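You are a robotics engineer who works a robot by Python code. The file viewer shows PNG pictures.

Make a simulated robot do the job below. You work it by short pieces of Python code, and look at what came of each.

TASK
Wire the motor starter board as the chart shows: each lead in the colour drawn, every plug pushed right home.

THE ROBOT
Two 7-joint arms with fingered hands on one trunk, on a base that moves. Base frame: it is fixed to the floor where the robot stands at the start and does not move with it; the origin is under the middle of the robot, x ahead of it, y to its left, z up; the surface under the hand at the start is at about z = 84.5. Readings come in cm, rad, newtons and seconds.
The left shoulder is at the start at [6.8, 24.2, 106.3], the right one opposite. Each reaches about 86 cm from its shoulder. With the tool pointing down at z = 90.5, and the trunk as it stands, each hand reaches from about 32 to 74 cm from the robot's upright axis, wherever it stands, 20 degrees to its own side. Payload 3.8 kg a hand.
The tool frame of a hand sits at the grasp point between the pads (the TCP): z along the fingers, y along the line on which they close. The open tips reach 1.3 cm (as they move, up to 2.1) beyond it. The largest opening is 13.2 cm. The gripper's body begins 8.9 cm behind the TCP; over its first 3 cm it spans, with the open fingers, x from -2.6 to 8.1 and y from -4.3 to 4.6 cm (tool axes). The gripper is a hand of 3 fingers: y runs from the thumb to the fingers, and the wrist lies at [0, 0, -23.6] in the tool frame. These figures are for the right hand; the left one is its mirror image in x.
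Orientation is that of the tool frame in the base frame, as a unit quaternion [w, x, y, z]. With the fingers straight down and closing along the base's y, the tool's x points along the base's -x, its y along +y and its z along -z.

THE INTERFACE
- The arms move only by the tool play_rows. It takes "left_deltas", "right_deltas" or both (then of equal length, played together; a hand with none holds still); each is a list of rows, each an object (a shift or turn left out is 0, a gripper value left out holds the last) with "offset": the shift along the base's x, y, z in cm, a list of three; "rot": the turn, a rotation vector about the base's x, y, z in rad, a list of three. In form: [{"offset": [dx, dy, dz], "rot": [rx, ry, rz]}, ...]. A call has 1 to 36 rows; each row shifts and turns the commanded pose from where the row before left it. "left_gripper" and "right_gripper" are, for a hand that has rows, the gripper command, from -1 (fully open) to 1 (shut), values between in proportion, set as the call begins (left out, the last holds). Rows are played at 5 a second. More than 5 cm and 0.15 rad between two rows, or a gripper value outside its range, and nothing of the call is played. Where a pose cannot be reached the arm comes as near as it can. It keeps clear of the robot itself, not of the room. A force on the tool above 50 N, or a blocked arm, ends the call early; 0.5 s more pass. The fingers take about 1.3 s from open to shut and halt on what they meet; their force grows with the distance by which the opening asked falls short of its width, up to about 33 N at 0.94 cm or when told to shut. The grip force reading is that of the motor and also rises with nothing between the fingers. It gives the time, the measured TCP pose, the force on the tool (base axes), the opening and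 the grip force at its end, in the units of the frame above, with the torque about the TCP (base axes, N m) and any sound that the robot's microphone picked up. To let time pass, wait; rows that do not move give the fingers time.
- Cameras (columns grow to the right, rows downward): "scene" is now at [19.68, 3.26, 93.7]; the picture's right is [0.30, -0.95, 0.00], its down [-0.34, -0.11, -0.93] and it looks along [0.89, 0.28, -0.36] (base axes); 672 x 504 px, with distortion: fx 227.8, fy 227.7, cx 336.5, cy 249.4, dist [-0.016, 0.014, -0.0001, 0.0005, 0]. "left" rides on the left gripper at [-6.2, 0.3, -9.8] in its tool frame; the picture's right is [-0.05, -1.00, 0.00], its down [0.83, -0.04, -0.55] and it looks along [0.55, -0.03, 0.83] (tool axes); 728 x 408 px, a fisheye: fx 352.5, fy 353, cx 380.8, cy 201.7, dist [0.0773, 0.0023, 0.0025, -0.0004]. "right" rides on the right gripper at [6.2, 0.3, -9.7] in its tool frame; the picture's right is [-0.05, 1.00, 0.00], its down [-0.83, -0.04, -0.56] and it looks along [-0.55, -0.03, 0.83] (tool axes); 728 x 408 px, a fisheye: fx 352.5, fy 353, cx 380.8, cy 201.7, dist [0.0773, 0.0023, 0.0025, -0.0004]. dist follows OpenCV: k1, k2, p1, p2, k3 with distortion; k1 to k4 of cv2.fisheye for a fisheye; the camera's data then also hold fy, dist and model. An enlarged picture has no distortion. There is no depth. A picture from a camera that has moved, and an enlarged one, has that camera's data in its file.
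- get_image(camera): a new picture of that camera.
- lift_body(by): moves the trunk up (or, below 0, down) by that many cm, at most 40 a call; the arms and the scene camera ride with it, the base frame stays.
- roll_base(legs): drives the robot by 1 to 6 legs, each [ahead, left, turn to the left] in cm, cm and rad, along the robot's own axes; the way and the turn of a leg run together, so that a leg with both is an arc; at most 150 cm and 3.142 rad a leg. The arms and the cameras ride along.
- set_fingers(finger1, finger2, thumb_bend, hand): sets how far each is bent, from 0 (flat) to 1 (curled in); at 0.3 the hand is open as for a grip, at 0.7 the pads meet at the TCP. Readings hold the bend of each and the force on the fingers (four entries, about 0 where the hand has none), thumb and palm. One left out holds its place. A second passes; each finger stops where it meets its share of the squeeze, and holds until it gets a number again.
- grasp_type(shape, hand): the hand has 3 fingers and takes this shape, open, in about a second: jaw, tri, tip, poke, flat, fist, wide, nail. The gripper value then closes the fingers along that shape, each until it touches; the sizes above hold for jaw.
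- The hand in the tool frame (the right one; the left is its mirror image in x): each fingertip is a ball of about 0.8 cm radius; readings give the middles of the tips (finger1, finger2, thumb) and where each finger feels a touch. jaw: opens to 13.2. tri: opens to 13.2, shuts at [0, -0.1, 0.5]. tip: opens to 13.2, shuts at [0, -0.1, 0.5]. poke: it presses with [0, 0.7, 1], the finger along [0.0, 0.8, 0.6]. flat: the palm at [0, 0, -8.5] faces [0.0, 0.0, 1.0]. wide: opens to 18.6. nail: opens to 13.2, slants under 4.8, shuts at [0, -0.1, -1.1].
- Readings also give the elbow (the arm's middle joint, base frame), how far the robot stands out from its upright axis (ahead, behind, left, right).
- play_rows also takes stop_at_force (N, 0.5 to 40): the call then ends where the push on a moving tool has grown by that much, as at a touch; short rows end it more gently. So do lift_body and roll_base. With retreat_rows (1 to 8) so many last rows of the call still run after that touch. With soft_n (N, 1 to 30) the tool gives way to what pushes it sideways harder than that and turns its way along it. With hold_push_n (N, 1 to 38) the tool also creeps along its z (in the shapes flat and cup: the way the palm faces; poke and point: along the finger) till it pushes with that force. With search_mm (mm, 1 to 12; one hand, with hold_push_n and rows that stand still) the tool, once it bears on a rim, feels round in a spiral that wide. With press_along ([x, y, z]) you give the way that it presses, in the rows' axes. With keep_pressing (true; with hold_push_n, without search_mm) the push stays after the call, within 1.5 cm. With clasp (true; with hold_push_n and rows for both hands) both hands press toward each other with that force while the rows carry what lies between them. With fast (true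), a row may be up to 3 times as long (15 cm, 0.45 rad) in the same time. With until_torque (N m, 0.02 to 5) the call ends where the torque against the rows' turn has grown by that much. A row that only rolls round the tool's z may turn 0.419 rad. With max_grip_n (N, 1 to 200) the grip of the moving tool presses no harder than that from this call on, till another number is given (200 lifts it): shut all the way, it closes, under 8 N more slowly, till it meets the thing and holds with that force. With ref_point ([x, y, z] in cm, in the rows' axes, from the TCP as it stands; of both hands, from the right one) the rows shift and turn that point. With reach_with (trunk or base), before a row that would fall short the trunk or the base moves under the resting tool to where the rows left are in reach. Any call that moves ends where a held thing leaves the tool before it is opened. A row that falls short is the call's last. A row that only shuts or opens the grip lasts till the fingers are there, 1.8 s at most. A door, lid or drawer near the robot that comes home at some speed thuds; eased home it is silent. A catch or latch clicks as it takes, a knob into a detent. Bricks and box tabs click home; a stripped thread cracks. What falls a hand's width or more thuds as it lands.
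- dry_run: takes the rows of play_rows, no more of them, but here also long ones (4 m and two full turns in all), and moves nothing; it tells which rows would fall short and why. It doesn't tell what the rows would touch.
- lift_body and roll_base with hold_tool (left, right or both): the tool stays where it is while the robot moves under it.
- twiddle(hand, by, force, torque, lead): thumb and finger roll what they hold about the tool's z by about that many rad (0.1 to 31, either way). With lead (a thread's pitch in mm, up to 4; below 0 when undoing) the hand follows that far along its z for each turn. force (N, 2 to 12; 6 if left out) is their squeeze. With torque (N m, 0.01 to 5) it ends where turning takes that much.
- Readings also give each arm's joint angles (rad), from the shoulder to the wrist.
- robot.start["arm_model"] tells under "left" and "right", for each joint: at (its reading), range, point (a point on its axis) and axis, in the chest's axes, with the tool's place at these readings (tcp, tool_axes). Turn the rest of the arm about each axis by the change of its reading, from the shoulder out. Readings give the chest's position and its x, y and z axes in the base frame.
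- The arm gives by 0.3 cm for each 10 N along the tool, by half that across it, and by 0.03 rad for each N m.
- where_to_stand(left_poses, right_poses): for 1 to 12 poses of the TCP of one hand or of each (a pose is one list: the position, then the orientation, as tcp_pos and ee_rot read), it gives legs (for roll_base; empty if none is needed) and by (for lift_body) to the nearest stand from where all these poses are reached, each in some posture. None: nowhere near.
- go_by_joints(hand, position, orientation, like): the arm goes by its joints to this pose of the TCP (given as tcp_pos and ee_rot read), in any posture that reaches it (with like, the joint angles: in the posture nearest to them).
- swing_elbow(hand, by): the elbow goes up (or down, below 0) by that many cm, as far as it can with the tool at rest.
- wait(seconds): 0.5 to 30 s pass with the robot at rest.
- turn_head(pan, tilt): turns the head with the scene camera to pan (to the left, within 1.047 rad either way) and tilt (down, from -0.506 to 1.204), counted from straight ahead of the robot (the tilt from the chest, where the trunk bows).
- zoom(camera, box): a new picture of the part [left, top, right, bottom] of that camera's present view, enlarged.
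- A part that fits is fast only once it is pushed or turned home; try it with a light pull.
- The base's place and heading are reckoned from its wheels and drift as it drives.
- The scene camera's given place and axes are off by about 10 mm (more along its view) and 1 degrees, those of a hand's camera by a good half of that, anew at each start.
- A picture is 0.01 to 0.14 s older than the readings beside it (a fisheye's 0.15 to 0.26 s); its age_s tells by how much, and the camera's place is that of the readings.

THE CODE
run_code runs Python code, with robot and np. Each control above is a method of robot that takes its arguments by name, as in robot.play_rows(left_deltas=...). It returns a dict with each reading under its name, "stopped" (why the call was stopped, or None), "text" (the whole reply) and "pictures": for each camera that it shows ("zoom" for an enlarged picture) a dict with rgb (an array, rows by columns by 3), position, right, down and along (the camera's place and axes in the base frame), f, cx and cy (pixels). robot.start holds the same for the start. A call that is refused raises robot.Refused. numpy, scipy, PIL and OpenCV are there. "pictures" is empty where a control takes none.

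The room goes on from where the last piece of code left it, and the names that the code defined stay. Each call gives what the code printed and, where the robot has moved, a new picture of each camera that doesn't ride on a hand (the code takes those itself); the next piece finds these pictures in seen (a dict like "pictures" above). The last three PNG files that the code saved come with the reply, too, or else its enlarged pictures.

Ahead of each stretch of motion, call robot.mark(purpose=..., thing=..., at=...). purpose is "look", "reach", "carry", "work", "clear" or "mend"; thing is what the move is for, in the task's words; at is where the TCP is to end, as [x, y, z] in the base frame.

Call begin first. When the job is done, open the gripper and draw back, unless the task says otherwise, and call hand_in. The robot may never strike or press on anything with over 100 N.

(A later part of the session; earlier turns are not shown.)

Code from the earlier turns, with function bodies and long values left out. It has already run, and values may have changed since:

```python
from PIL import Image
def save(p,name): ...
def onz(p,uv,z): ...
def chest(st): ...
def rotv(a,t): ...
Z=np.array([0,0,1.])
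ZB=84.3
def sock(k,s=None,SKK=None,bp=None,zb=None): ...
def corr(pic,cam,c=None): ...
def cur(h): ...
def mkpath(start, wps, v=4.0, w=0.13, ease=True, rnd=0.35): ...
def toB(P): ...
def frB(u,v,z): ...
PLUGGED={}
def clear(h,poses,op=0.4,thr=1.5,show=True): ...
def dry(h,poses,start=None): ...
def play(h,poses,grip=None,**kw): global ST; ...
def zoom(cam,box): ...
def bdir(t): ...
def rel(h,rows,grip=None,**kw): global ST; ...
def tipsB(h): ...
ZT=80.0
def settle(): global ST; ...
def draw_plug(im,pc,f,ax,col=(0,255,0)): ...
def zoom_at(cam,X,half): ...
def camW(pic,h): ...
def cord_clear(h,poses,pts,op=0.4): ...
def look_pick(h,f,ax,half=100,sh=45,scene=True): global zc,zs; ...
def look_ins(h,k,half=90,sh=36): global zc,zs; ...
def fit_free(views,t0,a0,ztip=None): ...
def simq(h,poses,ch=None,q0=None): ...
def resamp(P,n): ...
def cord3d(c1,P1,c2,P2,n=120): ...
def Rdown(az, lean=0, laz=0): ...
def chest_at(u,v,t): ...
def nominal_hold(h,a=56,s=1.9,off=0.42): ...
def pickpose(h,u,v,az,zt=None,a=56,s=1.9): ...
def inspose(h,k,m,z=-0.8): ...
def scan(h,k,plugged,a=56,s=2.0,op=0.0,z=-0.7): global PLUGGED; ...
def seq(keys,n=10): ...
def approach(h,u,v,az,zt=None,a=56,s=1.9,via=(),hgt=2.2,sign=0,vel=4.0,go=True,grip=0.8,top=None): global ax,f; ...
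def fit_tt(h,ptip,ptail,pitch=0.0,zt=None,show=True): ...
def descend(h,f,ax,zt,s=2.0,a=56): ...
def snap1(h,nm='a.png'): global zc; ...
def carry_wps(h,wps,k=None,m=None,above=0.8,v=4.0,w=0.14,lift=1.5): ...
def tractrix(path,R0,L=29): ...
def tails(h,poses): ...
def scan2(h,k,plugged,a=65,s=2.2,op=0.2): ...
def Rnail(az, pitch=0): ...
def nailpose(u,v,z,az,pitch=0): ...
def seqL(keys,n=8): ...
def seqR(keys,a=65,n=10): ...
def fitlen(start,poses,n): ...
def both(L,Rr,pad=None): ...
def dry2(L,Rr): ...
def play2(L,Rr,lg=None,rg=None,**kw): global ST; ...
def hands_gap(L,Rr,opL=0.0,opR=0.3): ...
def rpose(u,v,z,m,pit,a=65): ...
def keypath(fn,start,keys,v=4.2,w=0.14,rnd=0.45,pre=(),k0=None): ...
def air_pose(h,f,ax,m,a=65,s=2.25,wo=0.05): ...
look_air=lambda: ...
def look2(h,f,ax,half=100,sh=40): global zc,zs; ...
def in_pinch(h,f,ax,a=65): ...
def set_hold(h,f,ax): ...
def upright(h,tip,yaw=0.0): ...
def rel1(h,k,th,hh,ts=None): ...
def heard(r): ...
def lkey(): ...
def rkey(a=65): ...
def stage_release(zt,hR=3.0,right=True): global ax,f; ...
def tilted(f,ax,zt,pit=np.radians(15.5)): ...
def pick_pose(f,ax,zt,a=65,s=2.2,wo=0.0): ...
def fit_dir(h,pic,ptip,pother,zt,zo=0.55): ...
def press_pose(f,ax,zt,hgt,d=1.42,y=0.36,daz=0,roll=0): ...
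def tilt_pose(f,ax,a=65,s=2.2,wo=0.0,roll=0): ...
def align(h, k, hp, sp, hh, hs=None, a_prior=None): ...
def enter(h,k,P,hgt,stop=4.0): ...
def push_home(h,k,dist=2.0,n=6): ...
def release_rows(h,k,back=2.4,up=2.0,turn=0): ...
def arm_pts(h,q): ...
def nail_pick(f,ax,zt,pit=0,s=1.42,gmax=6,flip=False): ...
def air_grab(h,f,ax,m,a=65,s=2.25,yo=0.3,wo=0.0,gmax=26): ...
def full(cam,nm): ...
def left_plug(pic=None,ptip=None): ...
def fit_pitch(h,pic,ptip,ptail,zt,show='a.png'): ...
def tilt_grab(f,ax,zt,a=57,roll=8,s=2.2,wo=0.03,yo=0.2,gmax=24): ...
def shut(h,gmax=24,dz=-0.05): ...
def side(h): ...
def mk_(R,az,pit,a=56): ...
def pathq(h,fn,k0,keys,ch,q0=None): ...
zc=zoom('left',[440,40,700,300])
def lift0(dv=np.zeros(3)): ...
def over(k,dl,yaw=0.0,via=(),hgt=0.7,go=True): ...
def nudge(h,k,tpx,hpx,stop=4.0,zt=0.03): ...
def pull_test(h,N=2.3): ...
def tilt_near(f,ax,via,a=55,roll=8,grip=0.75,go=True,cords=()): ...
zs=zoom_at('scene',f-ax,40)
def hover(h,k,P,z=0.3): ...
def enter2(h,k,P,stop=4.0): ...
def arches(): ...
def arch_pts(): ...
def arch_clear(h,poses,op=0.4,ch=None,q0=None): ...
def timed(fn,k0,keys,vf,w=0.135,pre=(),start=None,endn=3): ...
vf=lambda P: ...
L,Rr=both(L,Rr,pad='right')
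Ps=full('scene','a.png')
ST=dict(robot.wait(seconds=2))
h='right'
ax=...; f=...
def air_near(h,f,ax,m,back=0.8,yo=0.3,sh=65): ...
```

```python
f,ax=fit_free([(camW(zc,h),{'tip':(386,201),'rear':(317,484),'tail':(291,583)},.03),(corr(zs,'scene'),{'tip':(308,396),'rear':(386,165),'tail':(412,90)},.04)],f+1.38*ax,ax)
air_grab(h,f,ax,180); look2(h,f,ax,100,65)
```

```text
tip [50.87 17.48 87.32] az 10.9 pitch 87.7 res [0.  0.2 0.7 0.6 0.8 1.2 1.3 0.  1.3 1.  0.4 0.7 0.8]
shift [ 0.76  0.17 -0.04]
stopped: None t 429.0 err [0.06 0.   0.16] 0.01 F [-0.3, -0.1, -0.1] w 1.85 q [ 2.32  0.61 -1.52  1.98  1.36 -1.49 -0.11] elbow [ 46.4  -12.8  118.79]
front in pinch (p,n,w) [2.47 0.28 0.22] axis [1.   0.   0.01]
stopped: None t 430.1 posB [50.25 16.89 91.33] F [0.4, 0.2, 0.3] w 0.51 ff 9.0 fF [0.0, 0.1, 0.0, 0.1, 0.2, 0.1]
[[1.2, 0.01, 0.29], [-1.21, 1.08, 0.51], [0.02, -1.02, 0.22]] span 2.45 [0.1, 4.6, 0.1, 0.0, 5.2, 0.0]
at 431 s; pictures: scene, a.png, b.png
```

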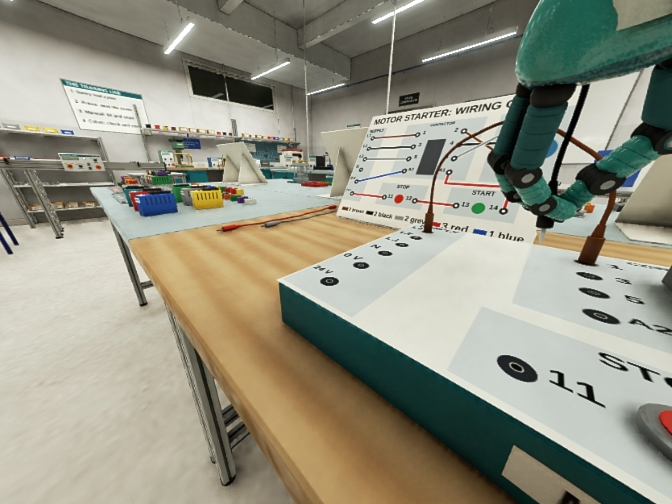

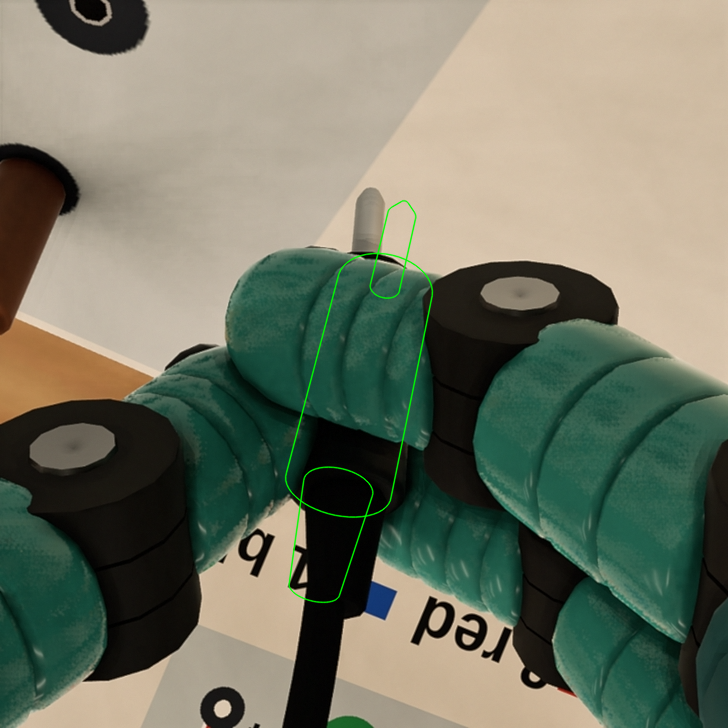

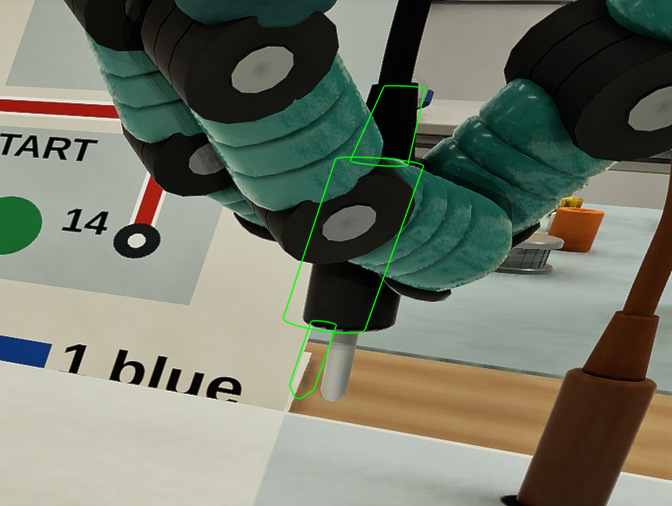

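```python
settle(); print(ST['right_finger forces'],ST['right_fingertips']); look2(h,f,ax,100,65)
```

```text
[0.1, 8.3, 0.0, 0.1, 11.2, 0.1] [[1.19, -0.27, 0.19], [-1.17, 1.0, 0.56], [-0.04, -0.84, 0.33]]
at 431 s; pictures: scene, a.png, b.png
```

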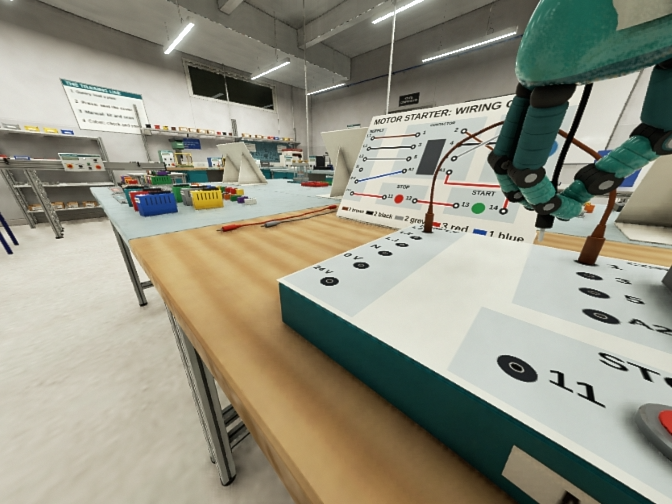

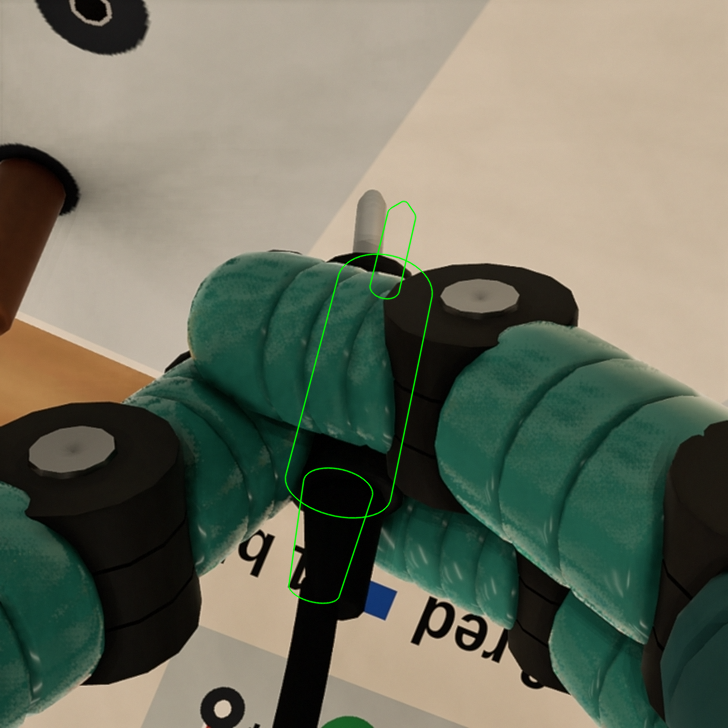

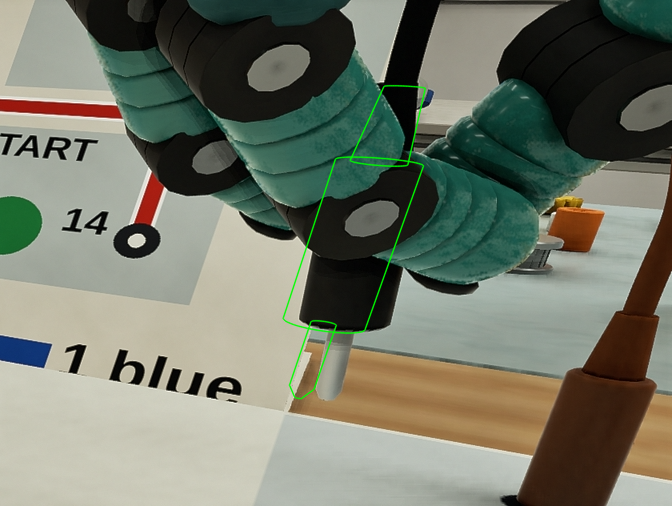

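```python
f,ax=fit_free([(camW(zc,h),{'tip':(372,192),'tail':(336,606)},.03),(corr(zs,'scene'),{'tip':(327,399),'front':(345,322)},.04)],f+1.38*ax,ax)
set_hold(h,f,ax); side(h)
def over(k,dl,yaw=0.0,via=(),hgt=0.5,go=True,sh=60):
    P=upright('right',sock(k)+hgt*Z,yaw); Rr=mkpath(cur('right'),list(via)+[(P[0]+1.0*Z,P[1]),P],v=1.8,w=0.09); Rr+=[Rr[-1]]
    k0=lkey(); L=keypath(nailpose,cur('left'),[k0+dl],k0=k0); L,Rr=both(L,Rr); hands_gap(L,Rr); clear('right',Rr+[(P[0]-2.0*Z,P[1])],-0.3); arch_clear('right',Rr+[(P[0]-2.0*Z,P[1])],-0.3)
    if dry2(L,Rr) and go:
        robot.mark(purpose='carry',thing='plug to socket '+k,at=P[0].tolist()); play2(L,Rr); settle(); look_ins('right',k,90,sh)
over('3',np.array([1.0,-2.0,-6.5,0,0]))
```

```text
tip [50.85 17.06 87.4 ] az -77.5 pitch 83.0 res [ 0.   0.5  0.1 -0.4 -0.5  1.4 -0.3 -1.4 -0. ]
front in pinch (p,n,w) [2.4  0.03 0.21] axis [ 0.99 -0.12  0.02]
tips dist,s [(1.84, 1.84), (0.86, 2.42), (1.33, 2.32)] tool ax [0.44 0.11 0.89]
offset toward pocket 0.17
hands gap (6.3, 'palm', 'wrist', 5)
clear {'board': (0.6, 'f1', 6), 'contactor': (1.16, 'thumb', 6)}
right arch hand (3.2, 'f2', 5, 'arch2') arm (9.4, 6, 'arch1')
every row is in reach
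stopped: None t 433.0
  left err [-0.14 -0.34  0.  ] w 0.84 fF [1.7, 1.9, 0.0, 0.1, 3.7, 0.1] q [ 2.6   0.98 -1.31  2.06 -1.85  1.6  -0.01]
  right err [-0.13 -0.1  -0.21] w 0.18 fF [0.1, 7.4, 0.0, 0.0, 10.0, 0.0] q [ 2.2   0.82 -1.53  2.11  1.25 -1.36 -0.14]
tip px [356.62 368.58] tail px [314.83 817.16] socket px [357.97 363.2 ]
tip px [329.12 298.45] tail px [474.1  -30.05] socket px [314.45 307.72]
at 433 s; pictures: scene, a.png, b.png
```

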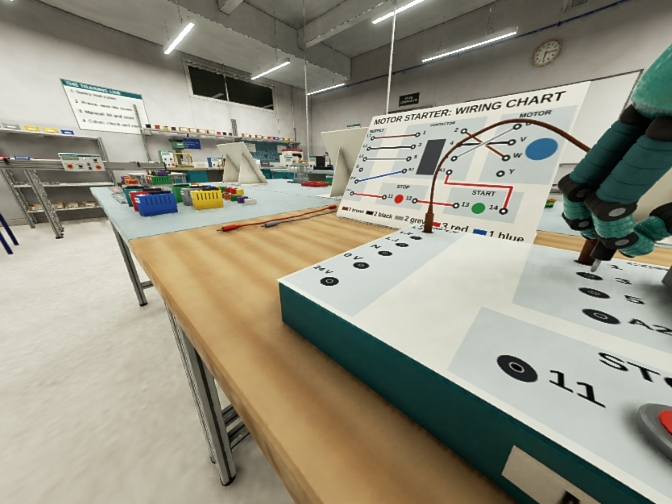

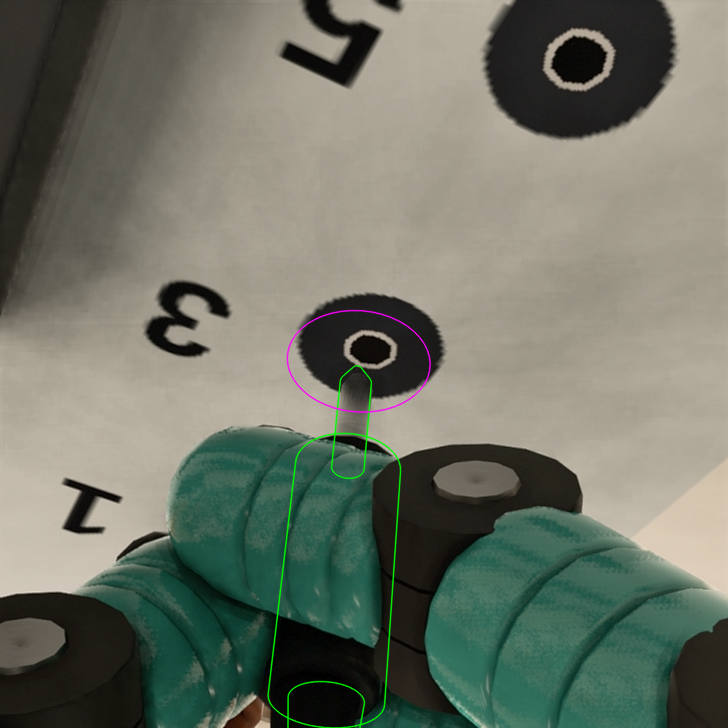

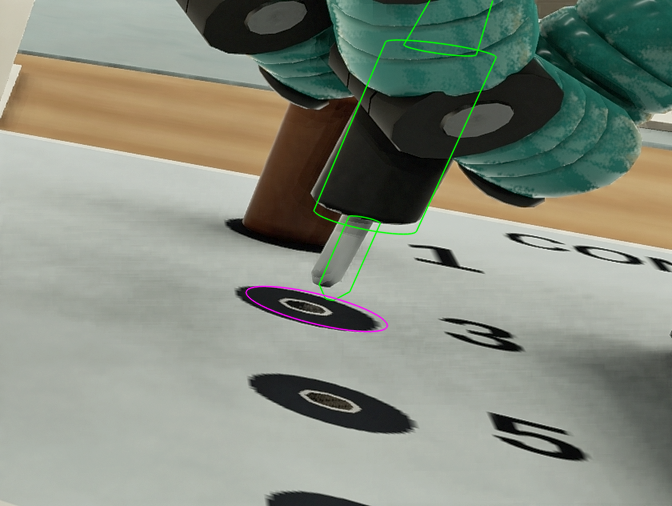

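```python
k='3'; P,hg=align(h,k,{'tip':(356,369),'rear':(324,706)},{'tip':(324,287),'front':(364,207)},(370,349),(306,306))
robot.mark(purpose='work',thing='black plug into socket 3',at=(P[0]-1.4*Z).tolist())
dep=enter2(h,k,P); look_ins(h,k,90,60)
```

```text
hole-tip [-0.01  0.12 -0.37] axis [-0.01  0.01 -1.  ] tilt 0.5 res [ 0.6  0.8 -0.4 -0.1  0.8  0.3 -1.   0.8]
stopped: stopped in row 7 (right hand): the force on the tool changed by as much as was asked; the commanded pose now lies on the row's line, as far along as the tool got t 435.4 posB [52.6  12.36 87.78] F [-0.6, 0.3, 0.1] w 0.04 ff 18.2 fF [0.0, 10.4, 0.1, 0.0, 15.6, 0.0]
depth 0.5
tip px [370.32 354.13] tail px [321.75 807.69] socket px [369.84 391.04]
tip px [327.43 295.85] tail px [472.22 -21.7 ] socket px [335.83 267.71]
at 435 s; pictures: scene, a.png, b.png
```

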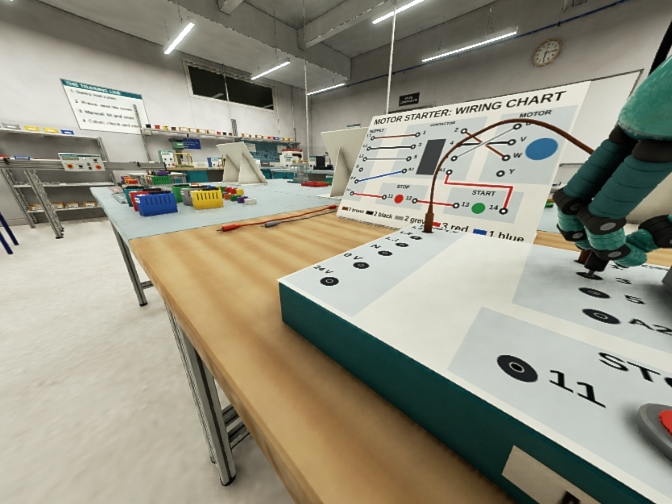

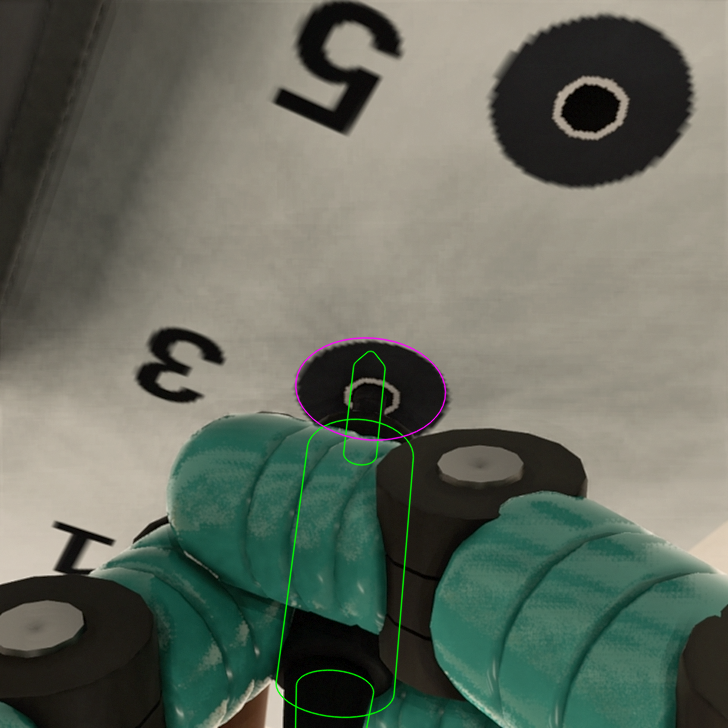

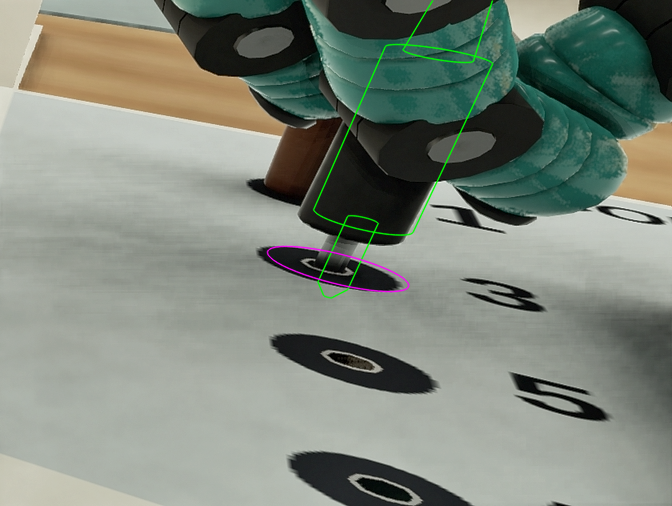

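```python
ok=push_home(h,k,2.0)
if ok: print(pull_test(h))
look_ins(h,k,90,60)
```

```text
stopped: None t 437.0 posB [52.74 12.48 86.62] F [5.1, -5.7, 18.1] w 0.05 ff 31.9 fF [0.0, 17.9, 0.1, 0.1, 35.9, 0.0]
['heard: snap'] down 1.16 [[1.22, -0.61, 0.01], [-1.17, 0.8, 0.55], [0.03, -0.69, 0.13]] [1.63 2.08 2.07]
stopped: None t 438.1 posB [52.65 12.46 86.89] F [1.6, -2.0, -2.2] w 0.03 ff 31.8 fF [0.1, 14.5, 0.1, 0.0, 28.4, 0.1]
mean [2.01, -0.87, -1.03] rose 0.27 []
stopped: None t 439.0 posB [52.74 12.46 87.13] F [1.3, -0.8, -3.1] w 0.03 ff 31.8 fF [0.0, 14.8, 0.0, 0.1, 27.3, 0.1]
mean [1.32, -0.07, -3.1] rose 0.51 []
True
tip px [370.31 349.72] tail px [321.67 804.04] socket px [361.32 422.83]
tip px [328.55 296.63] tail px [470.41 -12.22] socket px [363.23 239.24]
at 439 s; pictures: scene, a.png, b.png
```

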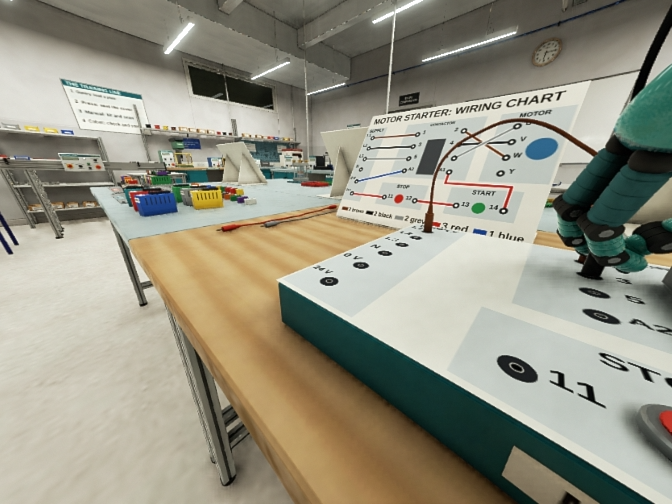

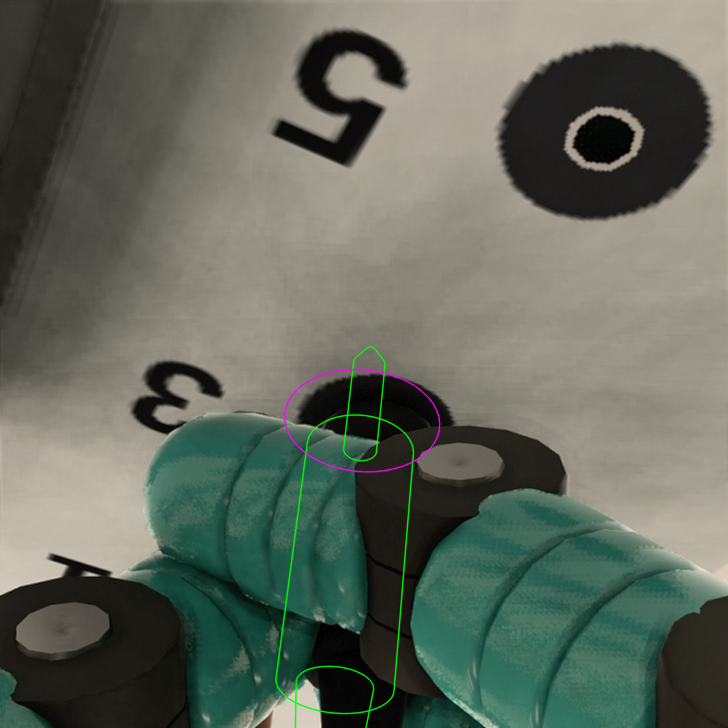

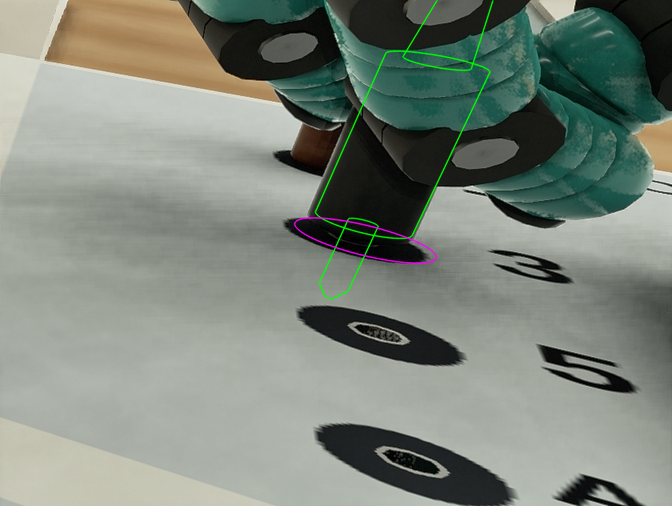

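```python
def foot(k,nm='a.png',half=28,g=0.45,cam='scene',up=0.8):
    z=zoom_at(cam,sock(k)+up*Z,half); Image.fromarray((255*(z['rgb']/255.)**g).astype(np.uint8)).save(nm); return z
z=foot('3'); z=foot('3','b.png',50,cam='right',up=0.3)
```

```text
at 439 s; pictures: a.png, b.png
```

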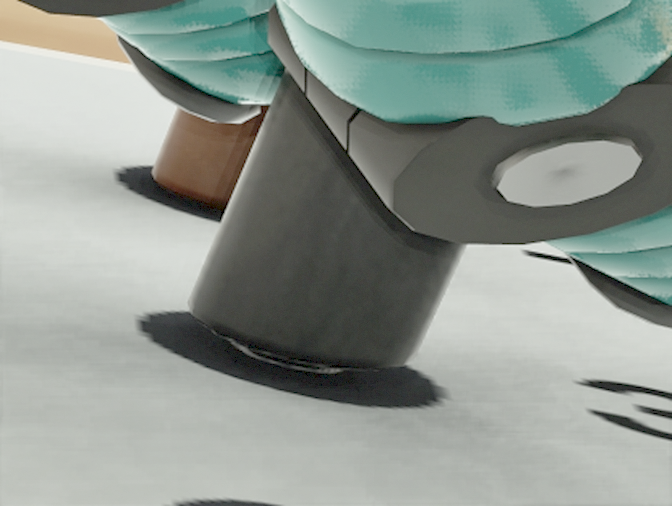

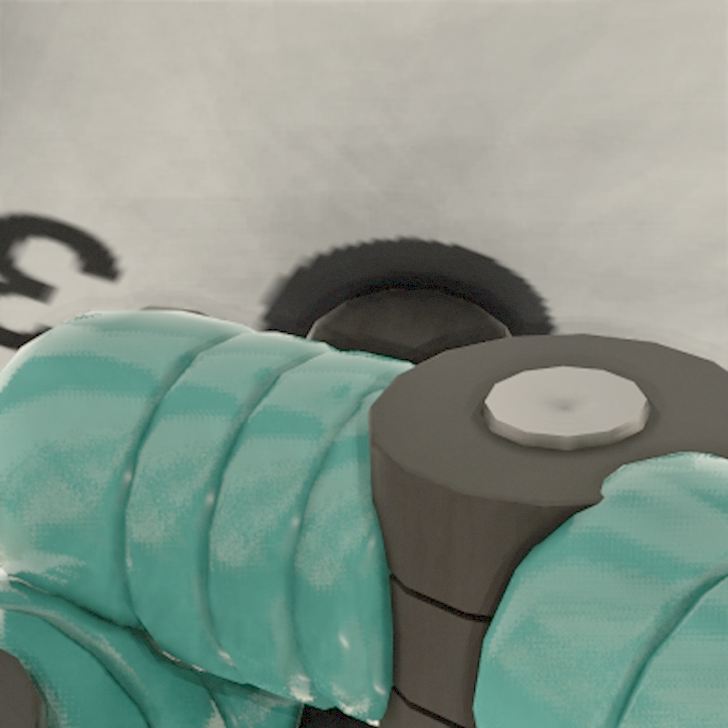

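```python
r=rel(h,[-0.3*Z,-0.3*Z,-0.25*Z,np.zeros(3),np.zeros(3)]); print(heard(r),r['right_mean force']); z=foot('3')
```

```text
stopped: None t 440.1 posB [52.7  12.53 86.99] F [3.8, -2.1, 5.8] w 0.03 ff 32.2 fF [0.0, 15.1, 0.0, 0.0, 30.3, 0.0]
[] [3.06, -1.64, 7.28]
at 440 s; pictures: scene, a.png
```

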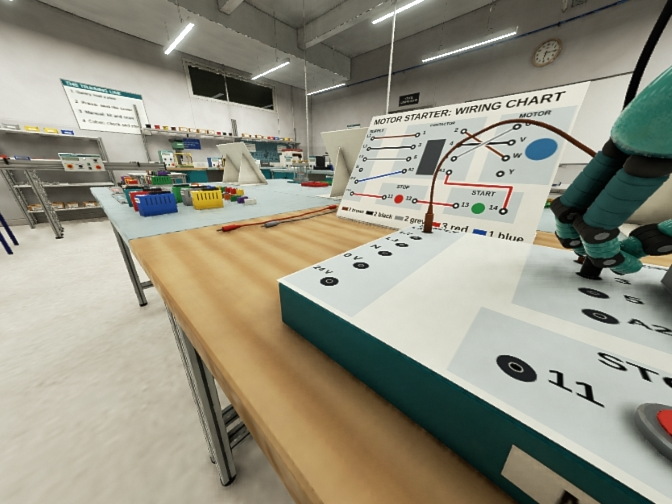

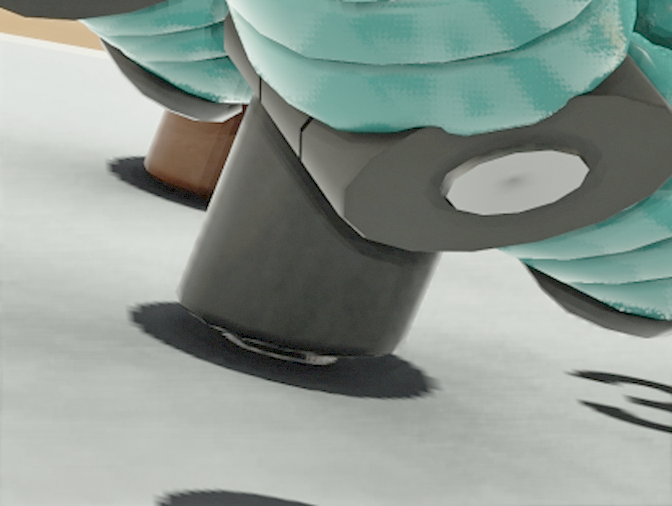

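```python
r=rel(h,[-0.25*Z+np.array([0.05,-0.03,0])]*3+[np.zeros(3),np.zeros(3)]); print(heard(r),r['right_mean force'],tipsB(h)[:,2]-ZB); z=foot('3'); z=foot('L1','b.png',16); 
```

```text
stopped: None t 441.2 posB [52.91 12.35 86.7 ] F [4.9, -2.2, 14.8] w 0.03 ff 31.9 fF [0.0, 17.0, 0.1, 0.0, 31.9, 0.1]
[] [4.38, -2.5, 13.79] [1.63 2.32 2.19]
at 441 s; pictures: scene, a.png, b.png
```

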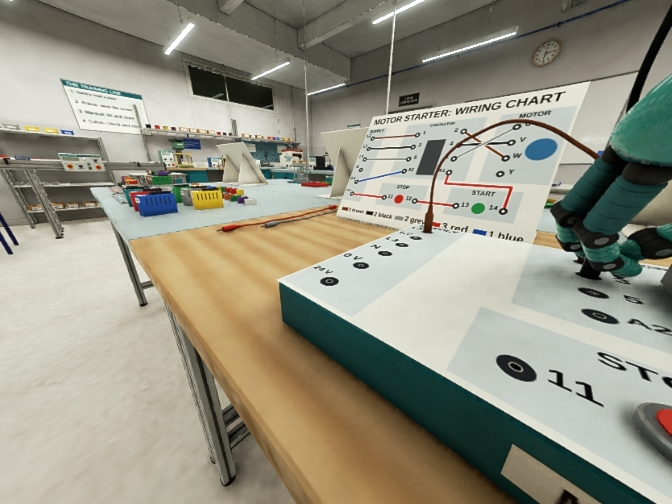

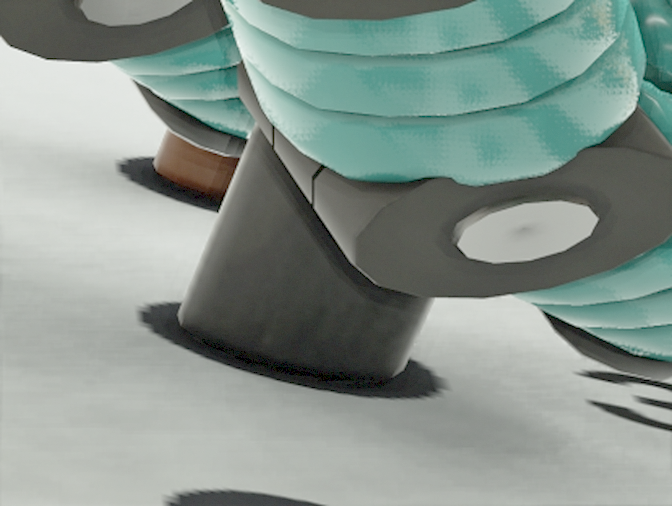

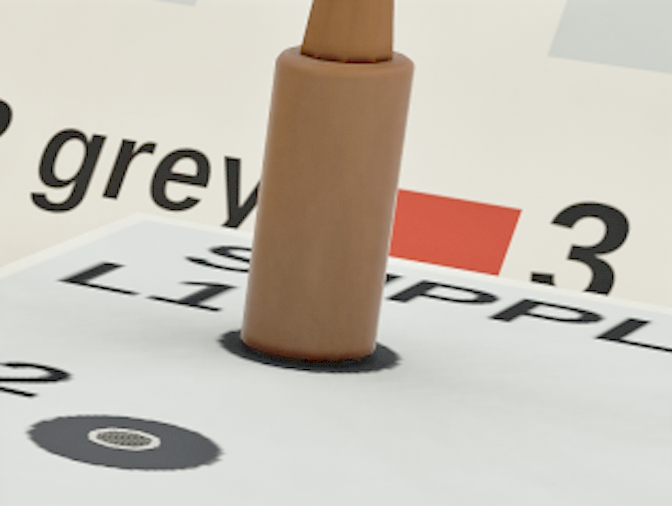

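```python
PLUGGED['3']='black'
def pull_test(h,N=1.2):
    z0=cur(h)[0][2]; F=float(ST[h+'_ft_force'][2]); d=(F+N)/17.0+0.12
    r=rel(h,[0.6*d*Z,0.4*d*Z,np.zeros(3),np.zeros(3)]); F=float(r[h+'_mean force'][2]); print('mean',r[h+'_mean force'],'rose',round(cur(h)[0][2]-z0,2),heard(r)); return F
def relief(poses,h='right'):
    F=np.array(ST[h+'_ft_force']); d=np.array([F[0]/40,F[1]/40,max(F[2],0)/17]); return [(p+d,R) for p,R in poses]
h='right'; pre=release_rows(h,'3'); k0=rkey(); print(k0,lkey())
Rr=relief([cur(h)]+keypath(rpose,cur(h),[(45.5,13,94,k0[3],88),(43,15,99,k0[3]-10,80)],pre=pre))
L=keypath(nailpose,cur('left'),[(54,18,114.5,8,50),(52,26,110.5,32,34),(50,34,102,62,10),(48.2,38,92,90,-12),(47.7,38.8,85.5,101,-24),(47.7,38.9,82.4,101,-28)],k0=lkey(),v=3.6)
L=[cur('left')]*2+L; L,Rr=both(L,Rr,pad='right'); hands_gap(L,Rr); clear('left',L,0,thr=3); arch_clear('left',L,0); print(simq('left',L)); ok=dry2(L,Rr)
top=sock('3')+3.98*Z; print([float(round(np.linalg.norm(p+R@np.array([2.56,0,-0.9])-top),1)) for p,R in L])
```

```text
plug in tool [-0.3   0.55  0.22]
[ 53.56  12.66  86.59 180.22  91.7 ] [ 55.1   14.82 117.67  -0.3   55.67]
hands gap (0.8, 'wrist', 'wrist', 8)
clear {'table': (0.17, 'f1', 20)}
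left arch hand (7.5, 'thumb', 13, 'arch2') arm (19.1, 17, 'arch2')
(array([ 1.75,  1.69, -1.56,  2.  , -1.07,  0.87,  0.57]), np.float64(0.01), np.float64(0.18))
every row is in reach
[27.3, 27.3, 26.2, 24.7, 24.3, 24.1, 23.9, 23.7, 23.4, 23.2, 23.1, 23.0, 22.9, 22.9, 22.8, 23.0, 23.3, 23.5, 24.0, 24.5, 24.8]
at 441 s; pictures: scene
```

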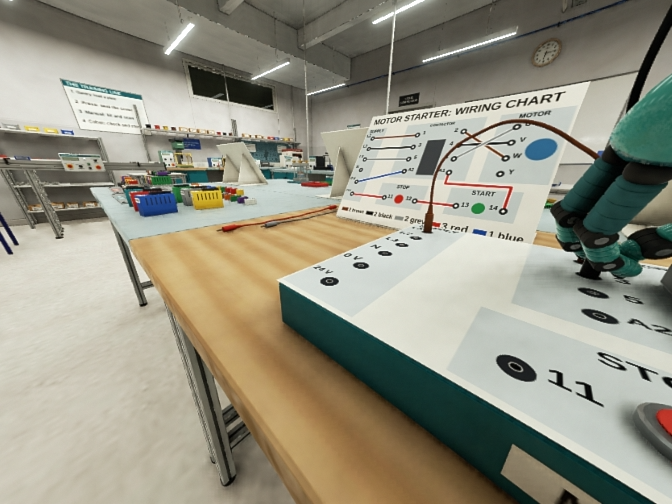

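```python
L=keypath(nailpose,cur('left'),[(54,18,114.5,8,50),(52,26,110.5,32,34),(50,34,102,62,10),(48.2,38,92,90,-12),(47.7,38.8,85.5,101,-24),(47.7,38.9,82.4,101,-28)],k0=lkey(),v=3.6)
R1=keypath(rpose,pre[-1],[(46,13,92,k0[3],88),(43,17,99,k0[3]-15,78)]); Rr=relief([cur(h)]+pre+fitlen(pre[-1],R1,len(L)-5))
hands_gap(L,Rr)
if dry2(L,Rr):
    robot.mark(purpose='carry',thing='free plug of the black lead, to be regripped',at=L[-1][0].tolist())
    r=play2(L,Rr,rg=0.75); print(heard(r)); settle(); f,ax=left_plug(); look_pick('left',f,ax,110,scene=False); zs=zoom_at('scene',f-2*ax,45); Image.fromarray(draw_plug(zs['rgb'].copy(),corr(zs,'scene'),f,ax)).save('b.png'); z=foot('3','c.png',32,up=1.2); print(tipsB('left'))
```

```text
hands gap (6.1, 'palm', 'wrist', 1)
every row is in reach
stopped: None t 445.5
  left err [-0.14 -0.09  0.01] w 0.83 fF [1.7, 1.6, 0.1, 0.0, 3.5, 0.0] q [ 1.78  1.7  -1.58  2.01 -1.07  0.86  0.58]
  right err [-0.14 -0.35 -1.  ] w 1.78 fF [0.0, 0.0, 0.0, 0.0, 0.0, 0.1] q [ 2.42  0.61 -1.31  1.89  1.83 -1.65  0.07]
[]
hand px tip,rear,tail [391.39 153.16 380.5  485.42 378.05 560.05]
[[46.14 39.95 82.36]
 [46.59 37.84 83.53]
 [48.78 39.43 83.01]]
at 446 s; pictures: scene, a.png, b.png, c.png
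```

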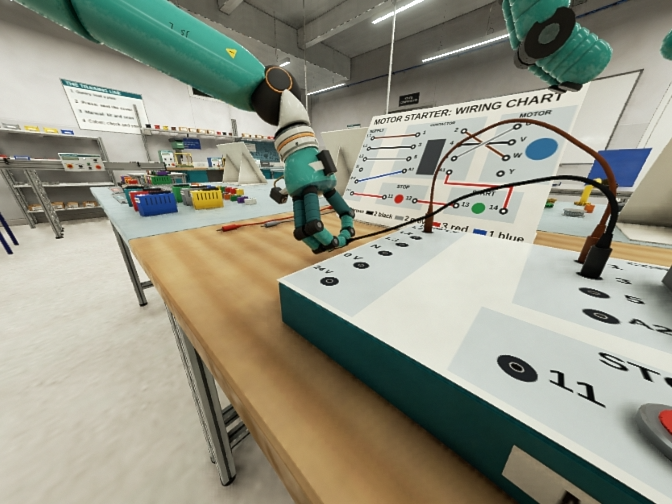

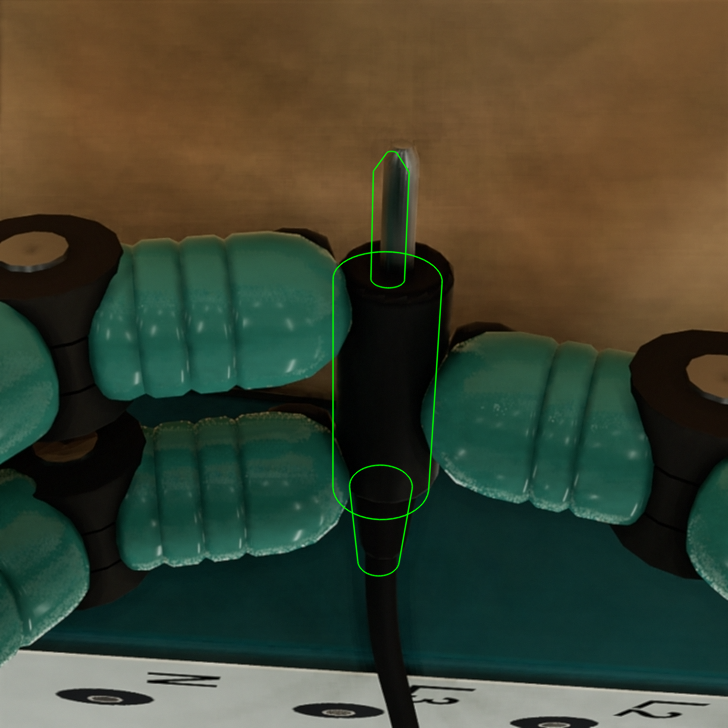

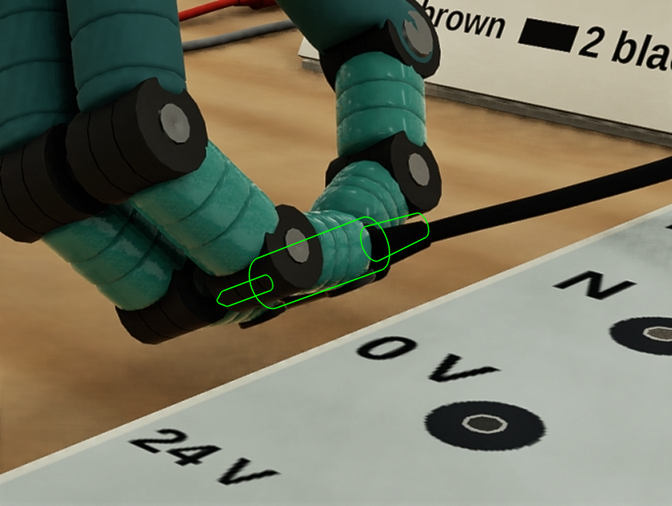

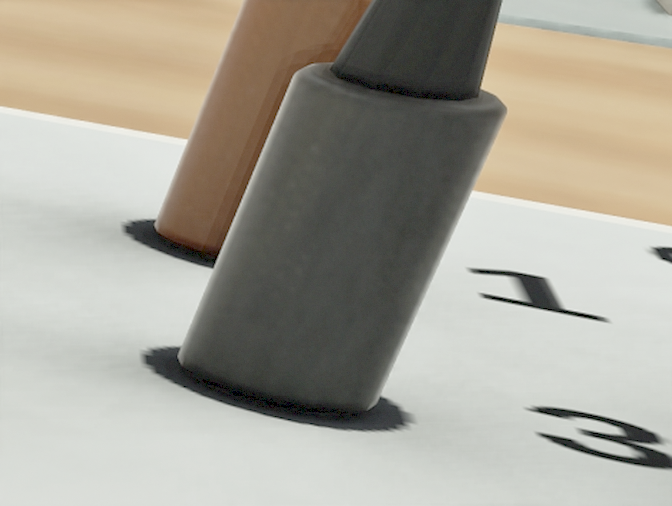

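```python
def stage(P,hgt=3.4):
    h='left'; poses=mkpath(cur(h),[P],v=0.6,w=0.05); r=play(h,poses,stop_at_force=3); f,ax=left_plug()
    robot.mark(purpose='clear',thing='free plug of the lead',at=(P[0]-hgt*P[1][:,2]).tolist())
    zz=cur(h)[1][:,2]; rel(h,[np.zeros(3)],grip=0.71); rel(h,[-0.24*hgt*zz,-0.38*hgt*zz,-0.38*hgt*zz]); settle(); look_pick('left',f,ax,110,scene=False); return f,ax
f,ax=stage(nailpose(47.7,39.0,81.5,101,-30))
zs=zoom_at('scene',f-2*ax,45); Image.fromarray(draw_plug(zs['rgb'].copy(),corr(zs,'scene'),f,ax)).save('b.png')
zg=zoom('scene',[205,180,345,285]); save(zg,'c.png')
```

```text
stopped: None t 446.9 err [0.11 0.19 0.01] 0.003 F [-0.4, -0.3, -0.5] w 0.83 q [ 1.74  1.69 -1.58  1.98 -1.01  0.83  0.5 ] elbow [ 22.73  62.52 113.54]
stopped: None t 448.1 posB [47.87 38.84 81.  ] F [0.3, 0.2, -1.6] w 1.79 ff 0.1 fF [0.1, 0.0, 0.0, 0.0, 0.0, 0.1]
stopped: None t 449.2 posB [47.58 40.6  83.96] F [0.3, 0.6, -0.1] w 1.79 ff 0.1 fF [0.1, 0.0, 0.0, 0.1, 0.0, 0.0]
hand px tip,rear,tail [382.52 203.18 373.56 486.75 371.45 553.7 ]
at 450 s; pictures: scene, a.png, b.png, c.png
```

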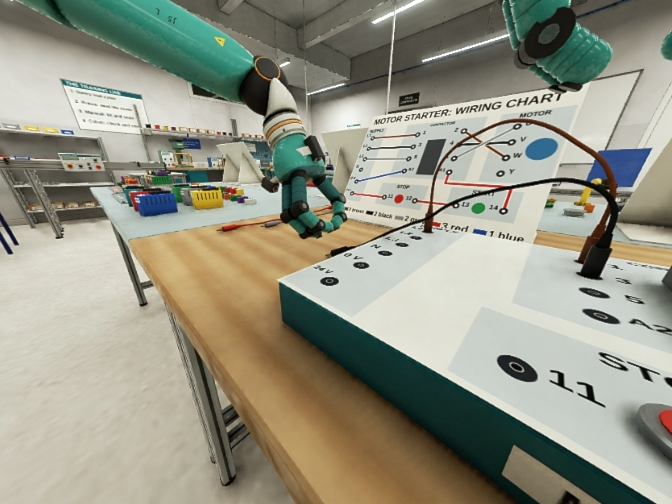

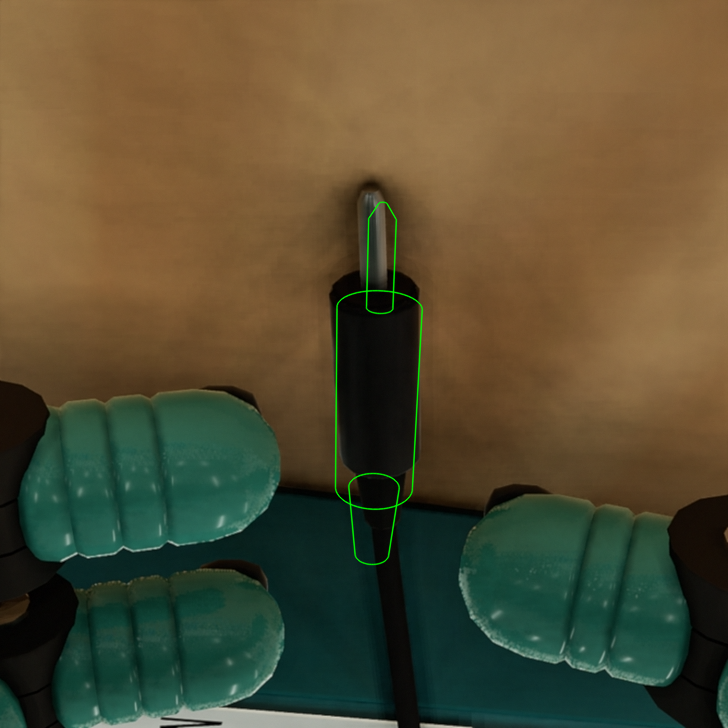

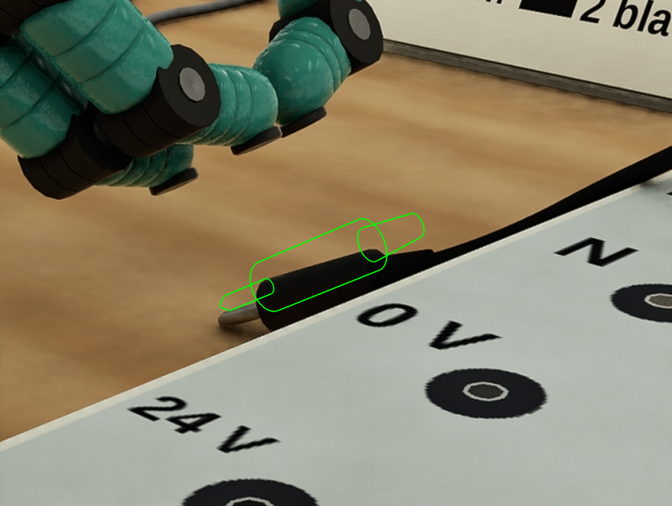

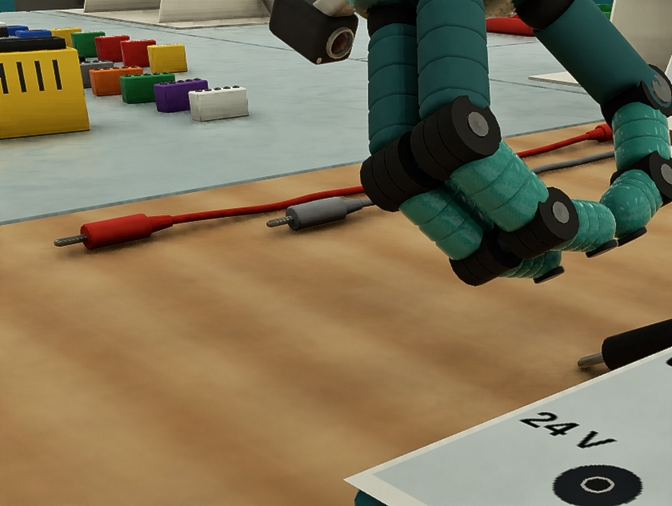

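```python
f,ax=fit_free([(camW(zc,'left'),{'tip':(371,185),'tail':(383,521)},.03),(corr(zs,'scene'),{'tip':(220,321),'tail':(433,259)},.07)],f+1.38*ax,ax,ztip=ZT+0.14)
pg=corr(zg,'scene'); print('grey',toB(onz(pg,[[267,224],[371,203]],ZT+.55)),'red',toB(onz(pg,[[55,243],[172,220]],ZT+.55)),'red cord',toB(onz(pg,[[260,209],[310,198],[360,189],[540,151]],ZT+.2)))
for a,ro in ((58,6),(56,8)):
    Pk=tilt_pose(f,ax,a,2.2,0,ro); clear('right',[Pk],0.35,thr=3); arch_clear('right',[Pk])
for az in (178,-182):
    k1=[(48,48,92,101+(az-101)*0.4,-15),(51.5,61,90,az,0),(51.5,63,83.5,az,0)]; print(az,pathq('left',nailpose,lkey(),k1,chest(ST)))
```

```text
tip [47.26 41.6  80.09] az 104.7 pitch 25.8 res [ 0.   0.   0.8  0.1 -0.5  0.   0.3 -0.9 -0.5 -0.6]
grey [[48.63 63.8  80.55]
 [54.43 63.77 80.55]] red [[40.47 67.52 80.55]
 [45.88 67.68 80.55]] red cord [[50.57 67.93 80.2 ]
 [53.63 68.2  80.2 ]
 [56.67 68.09 80.2 ]
 [70.89 68.92 80.2 ]]
clear {'table': (0.88, 'f2', 0), 'board': (-0.49, 'thumb', 0)}
right arch hand (0.5, 'wrist', 0, 'arch2') arm (0.5, 0, 'arch2')
clear {'table': (0.81, 'f2', 0), 'board': (-0.19, 'thumb', 0)}
right arch hand (0.7, 'wrist', 0, 'arch2') arm (0.7, 0, 'arch2')
178 ([(0.0, 0.51), (0.0, 0.54), (0.0, 0.71)], array([ 1.81,  1.66, -1.58,  1.46, -1.32,  1.3 ,  1.62]))
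-182 ([(0.0, 0.24), (25.8, 0.04), (22.3, 0.04)], array([ 2.21,  1.76, -2.53,  1.91, -2.82,  0.27, -2.96]))
at 450 s; pictures: none, as the robot has not moved
```

```python
def yawed(f,ax,dy,s=2.2):
    c=f-s*ax; a2=rotv(Z,np.radians(dy))@ax; return c+s*a2,a2
for dy in (0,-6):
  for a,ro in ((58,6),(55,8),(52,10),(55,14)):
    Pk=tilt_pose(*yawed(f,ax,dy),a,2.2,0,ro); o=clear('right',[Pk],0.3,show=False); print(dy,a,ro,o['table'],o['board'],end=' '); arch_clear('right',[Pk])
```

```text
0 58 6 (0.87, 'f2', 0) (-0.48, 'thumb', 0) right arch hand (0.5, 'wrist', 0, 'arch2') arm (0.5, 0, 'arch2')
0 55 8 (0.8, 'f2', 0) (-0.09, 'thumb', 0) right arch hand (1.0, 'wrist', 0, 'arch2') arm (1.0, 0, 'arch2')
0 52 10 (0.73, 'f2', 0) (0.31, 'thumb', 0) right arch hand (1.6, 'wrist', 0, 'arch2') arm (1.3, 0, 'arch2')
0 55 14 (0.64, 'f2', 0) (0.35, 'thumb', 0) right arch hand (0.0, 'wrist', 0, 'arch2') arm (-0.0, 0, 'arch2')
-6 58 6 (0.87, 'f2', 0) (-0.14, 'thumb', 0) right arch hand (1.4, 'wrist', 0, 'arch2') arm (1.4, 0, 'arch2')
-6 55 8 (0.8, 'f2', 0) (0.21, 'thumb', 0) right arch hand (1.7, 'wrist', 0, 'arch2') arm (1.7, 0, 'arch2')
-6 52 10 (0.73, 'f2', 0) (0.59, 'thumb', 0) right arch hand (2.0, 'wrist', 0, 'arch2') arm (1.9, 0, 'arch2')
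-6 55 14 (0.64, 'f2', 0) (0.61, 'thumb', 0) right arch hand (0.5, 'wrist', 0, 'arch2') arm (0.5, 0, 'arch2')
at 450 s; pictures: none, as the robot has not moved
```

```python
def tilt_path(f,ax,via,a,roll,hgt=2.5):
    h='right'; Pk=tilt_pose(f,ax,a,2.2,0,roll); K=[rkey()]+[np.array(v_,float) for v_ in via]; w=[]
    for a_,b_ in zip(K[:-1],K[1:]):
        n=max(1,int(np.ceil(max(abs(b_[3]-a_[3]),abs(b_[4]-a_[4]))/40)))
        for t in np.linspace(0,1,n+1)[1:]: w.append(rpose(*(a_+(b_-a_)*t)))
    return mkpath(cur(h),w+[(Pk[0]+6.5*Z,Pk[1]),(Pk[0]+hgt*Z,Pk[1])],v=4.0,w=0.14,rnd=0.45),Pk
Rr,Pk=tilt_path(*yawed(f,ax,-7),[(44.5,31,97,128,52)],55,12)
L=keypath(nailpose,cur('left'),[(47.5,48,90,125,-18),(51.3,61.5,88.5,175,0),(51.4,63.8,83.6,180,0)],k0=lkey())
Rr=[cur('right')]*2+Rr; print(len(L),len(Rr)); L,Rr=both(L,Rr,pad='left' if len(L)<len(Rr) else 'right'); hands_gap(L,Rr); clear('right',Rr+[Pk],0.3); arch_clear('right',Rr); clear('left',L,0.7)
crd=np.array([frB(*x) for x in [(53,13,88.5),(53,14,92.5),(52,18,92.8),(50.5,26,88.3),(49,33,84.7),(48.4,37,82.5)]]); cord_clear('right',Rr[::2]+[Pk],crd)
if dry2(L,Rr):
    robot.mark(purpose='reach',thing='free plug of the black lead',at=Pk[0].tolist()); play2(L,Rr,lg=0.7,rg=0.76); settle()
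    fg=frB(50,63.8,ZT+.55); ag=bdir(np.pi); look_pick('left',fg,ag,130,scene=False); zgl=zc; import shutil; shutil.copy('a.png','c.png'); look_pick('right',f,ax,100,45)
```

```text
13 16
hands gap (17.4, 'f1', 'f1', 14)
clear {'table': (0.69, 'f2', 16), 'board': (0.53, 'thumb', 16)}
right arch hand (2.6, 'wrist', 15, 'arch2') arm (2.6, 15, 'arch2')
clear {}
cord [(10.0, 'f2'), (9.7, 'f2'), (9.4, 'f2'), (10.0, 'f2'), (9.7, 'f2'), (7.9, 'f2'), (5.8, 'f2'), (3.0, 'f2'), (1.5, 'thumb')]
every row is in reach
stopped: None t 453.2
  left err [-0.02 -0.15 -0.17] w 1.99 fF [0.0, 0.1, 0.0, 0.0, 0.1, 0.1] q [ 1.84  1.66 -1.63  1.44 -1.3   1.29  1.63]
  right err [-0.12  0.24 -0.04] w 1.74 fF [0.0, 0.1, 0.1, 0.0, 0.0, 0.0] q [ 2.06  0.2  -1.38  1.11  1.88 -1.04  0.83]
hand px tip,rear,tail [378.08 240.32 368.83 476.13 366.65 531.61]
hand px tip,rear,tail [400.22 228.04 350.24 509.14 333.73 601.98]
at 454 s; pictures: scene, c.png, a.png, b.png
```

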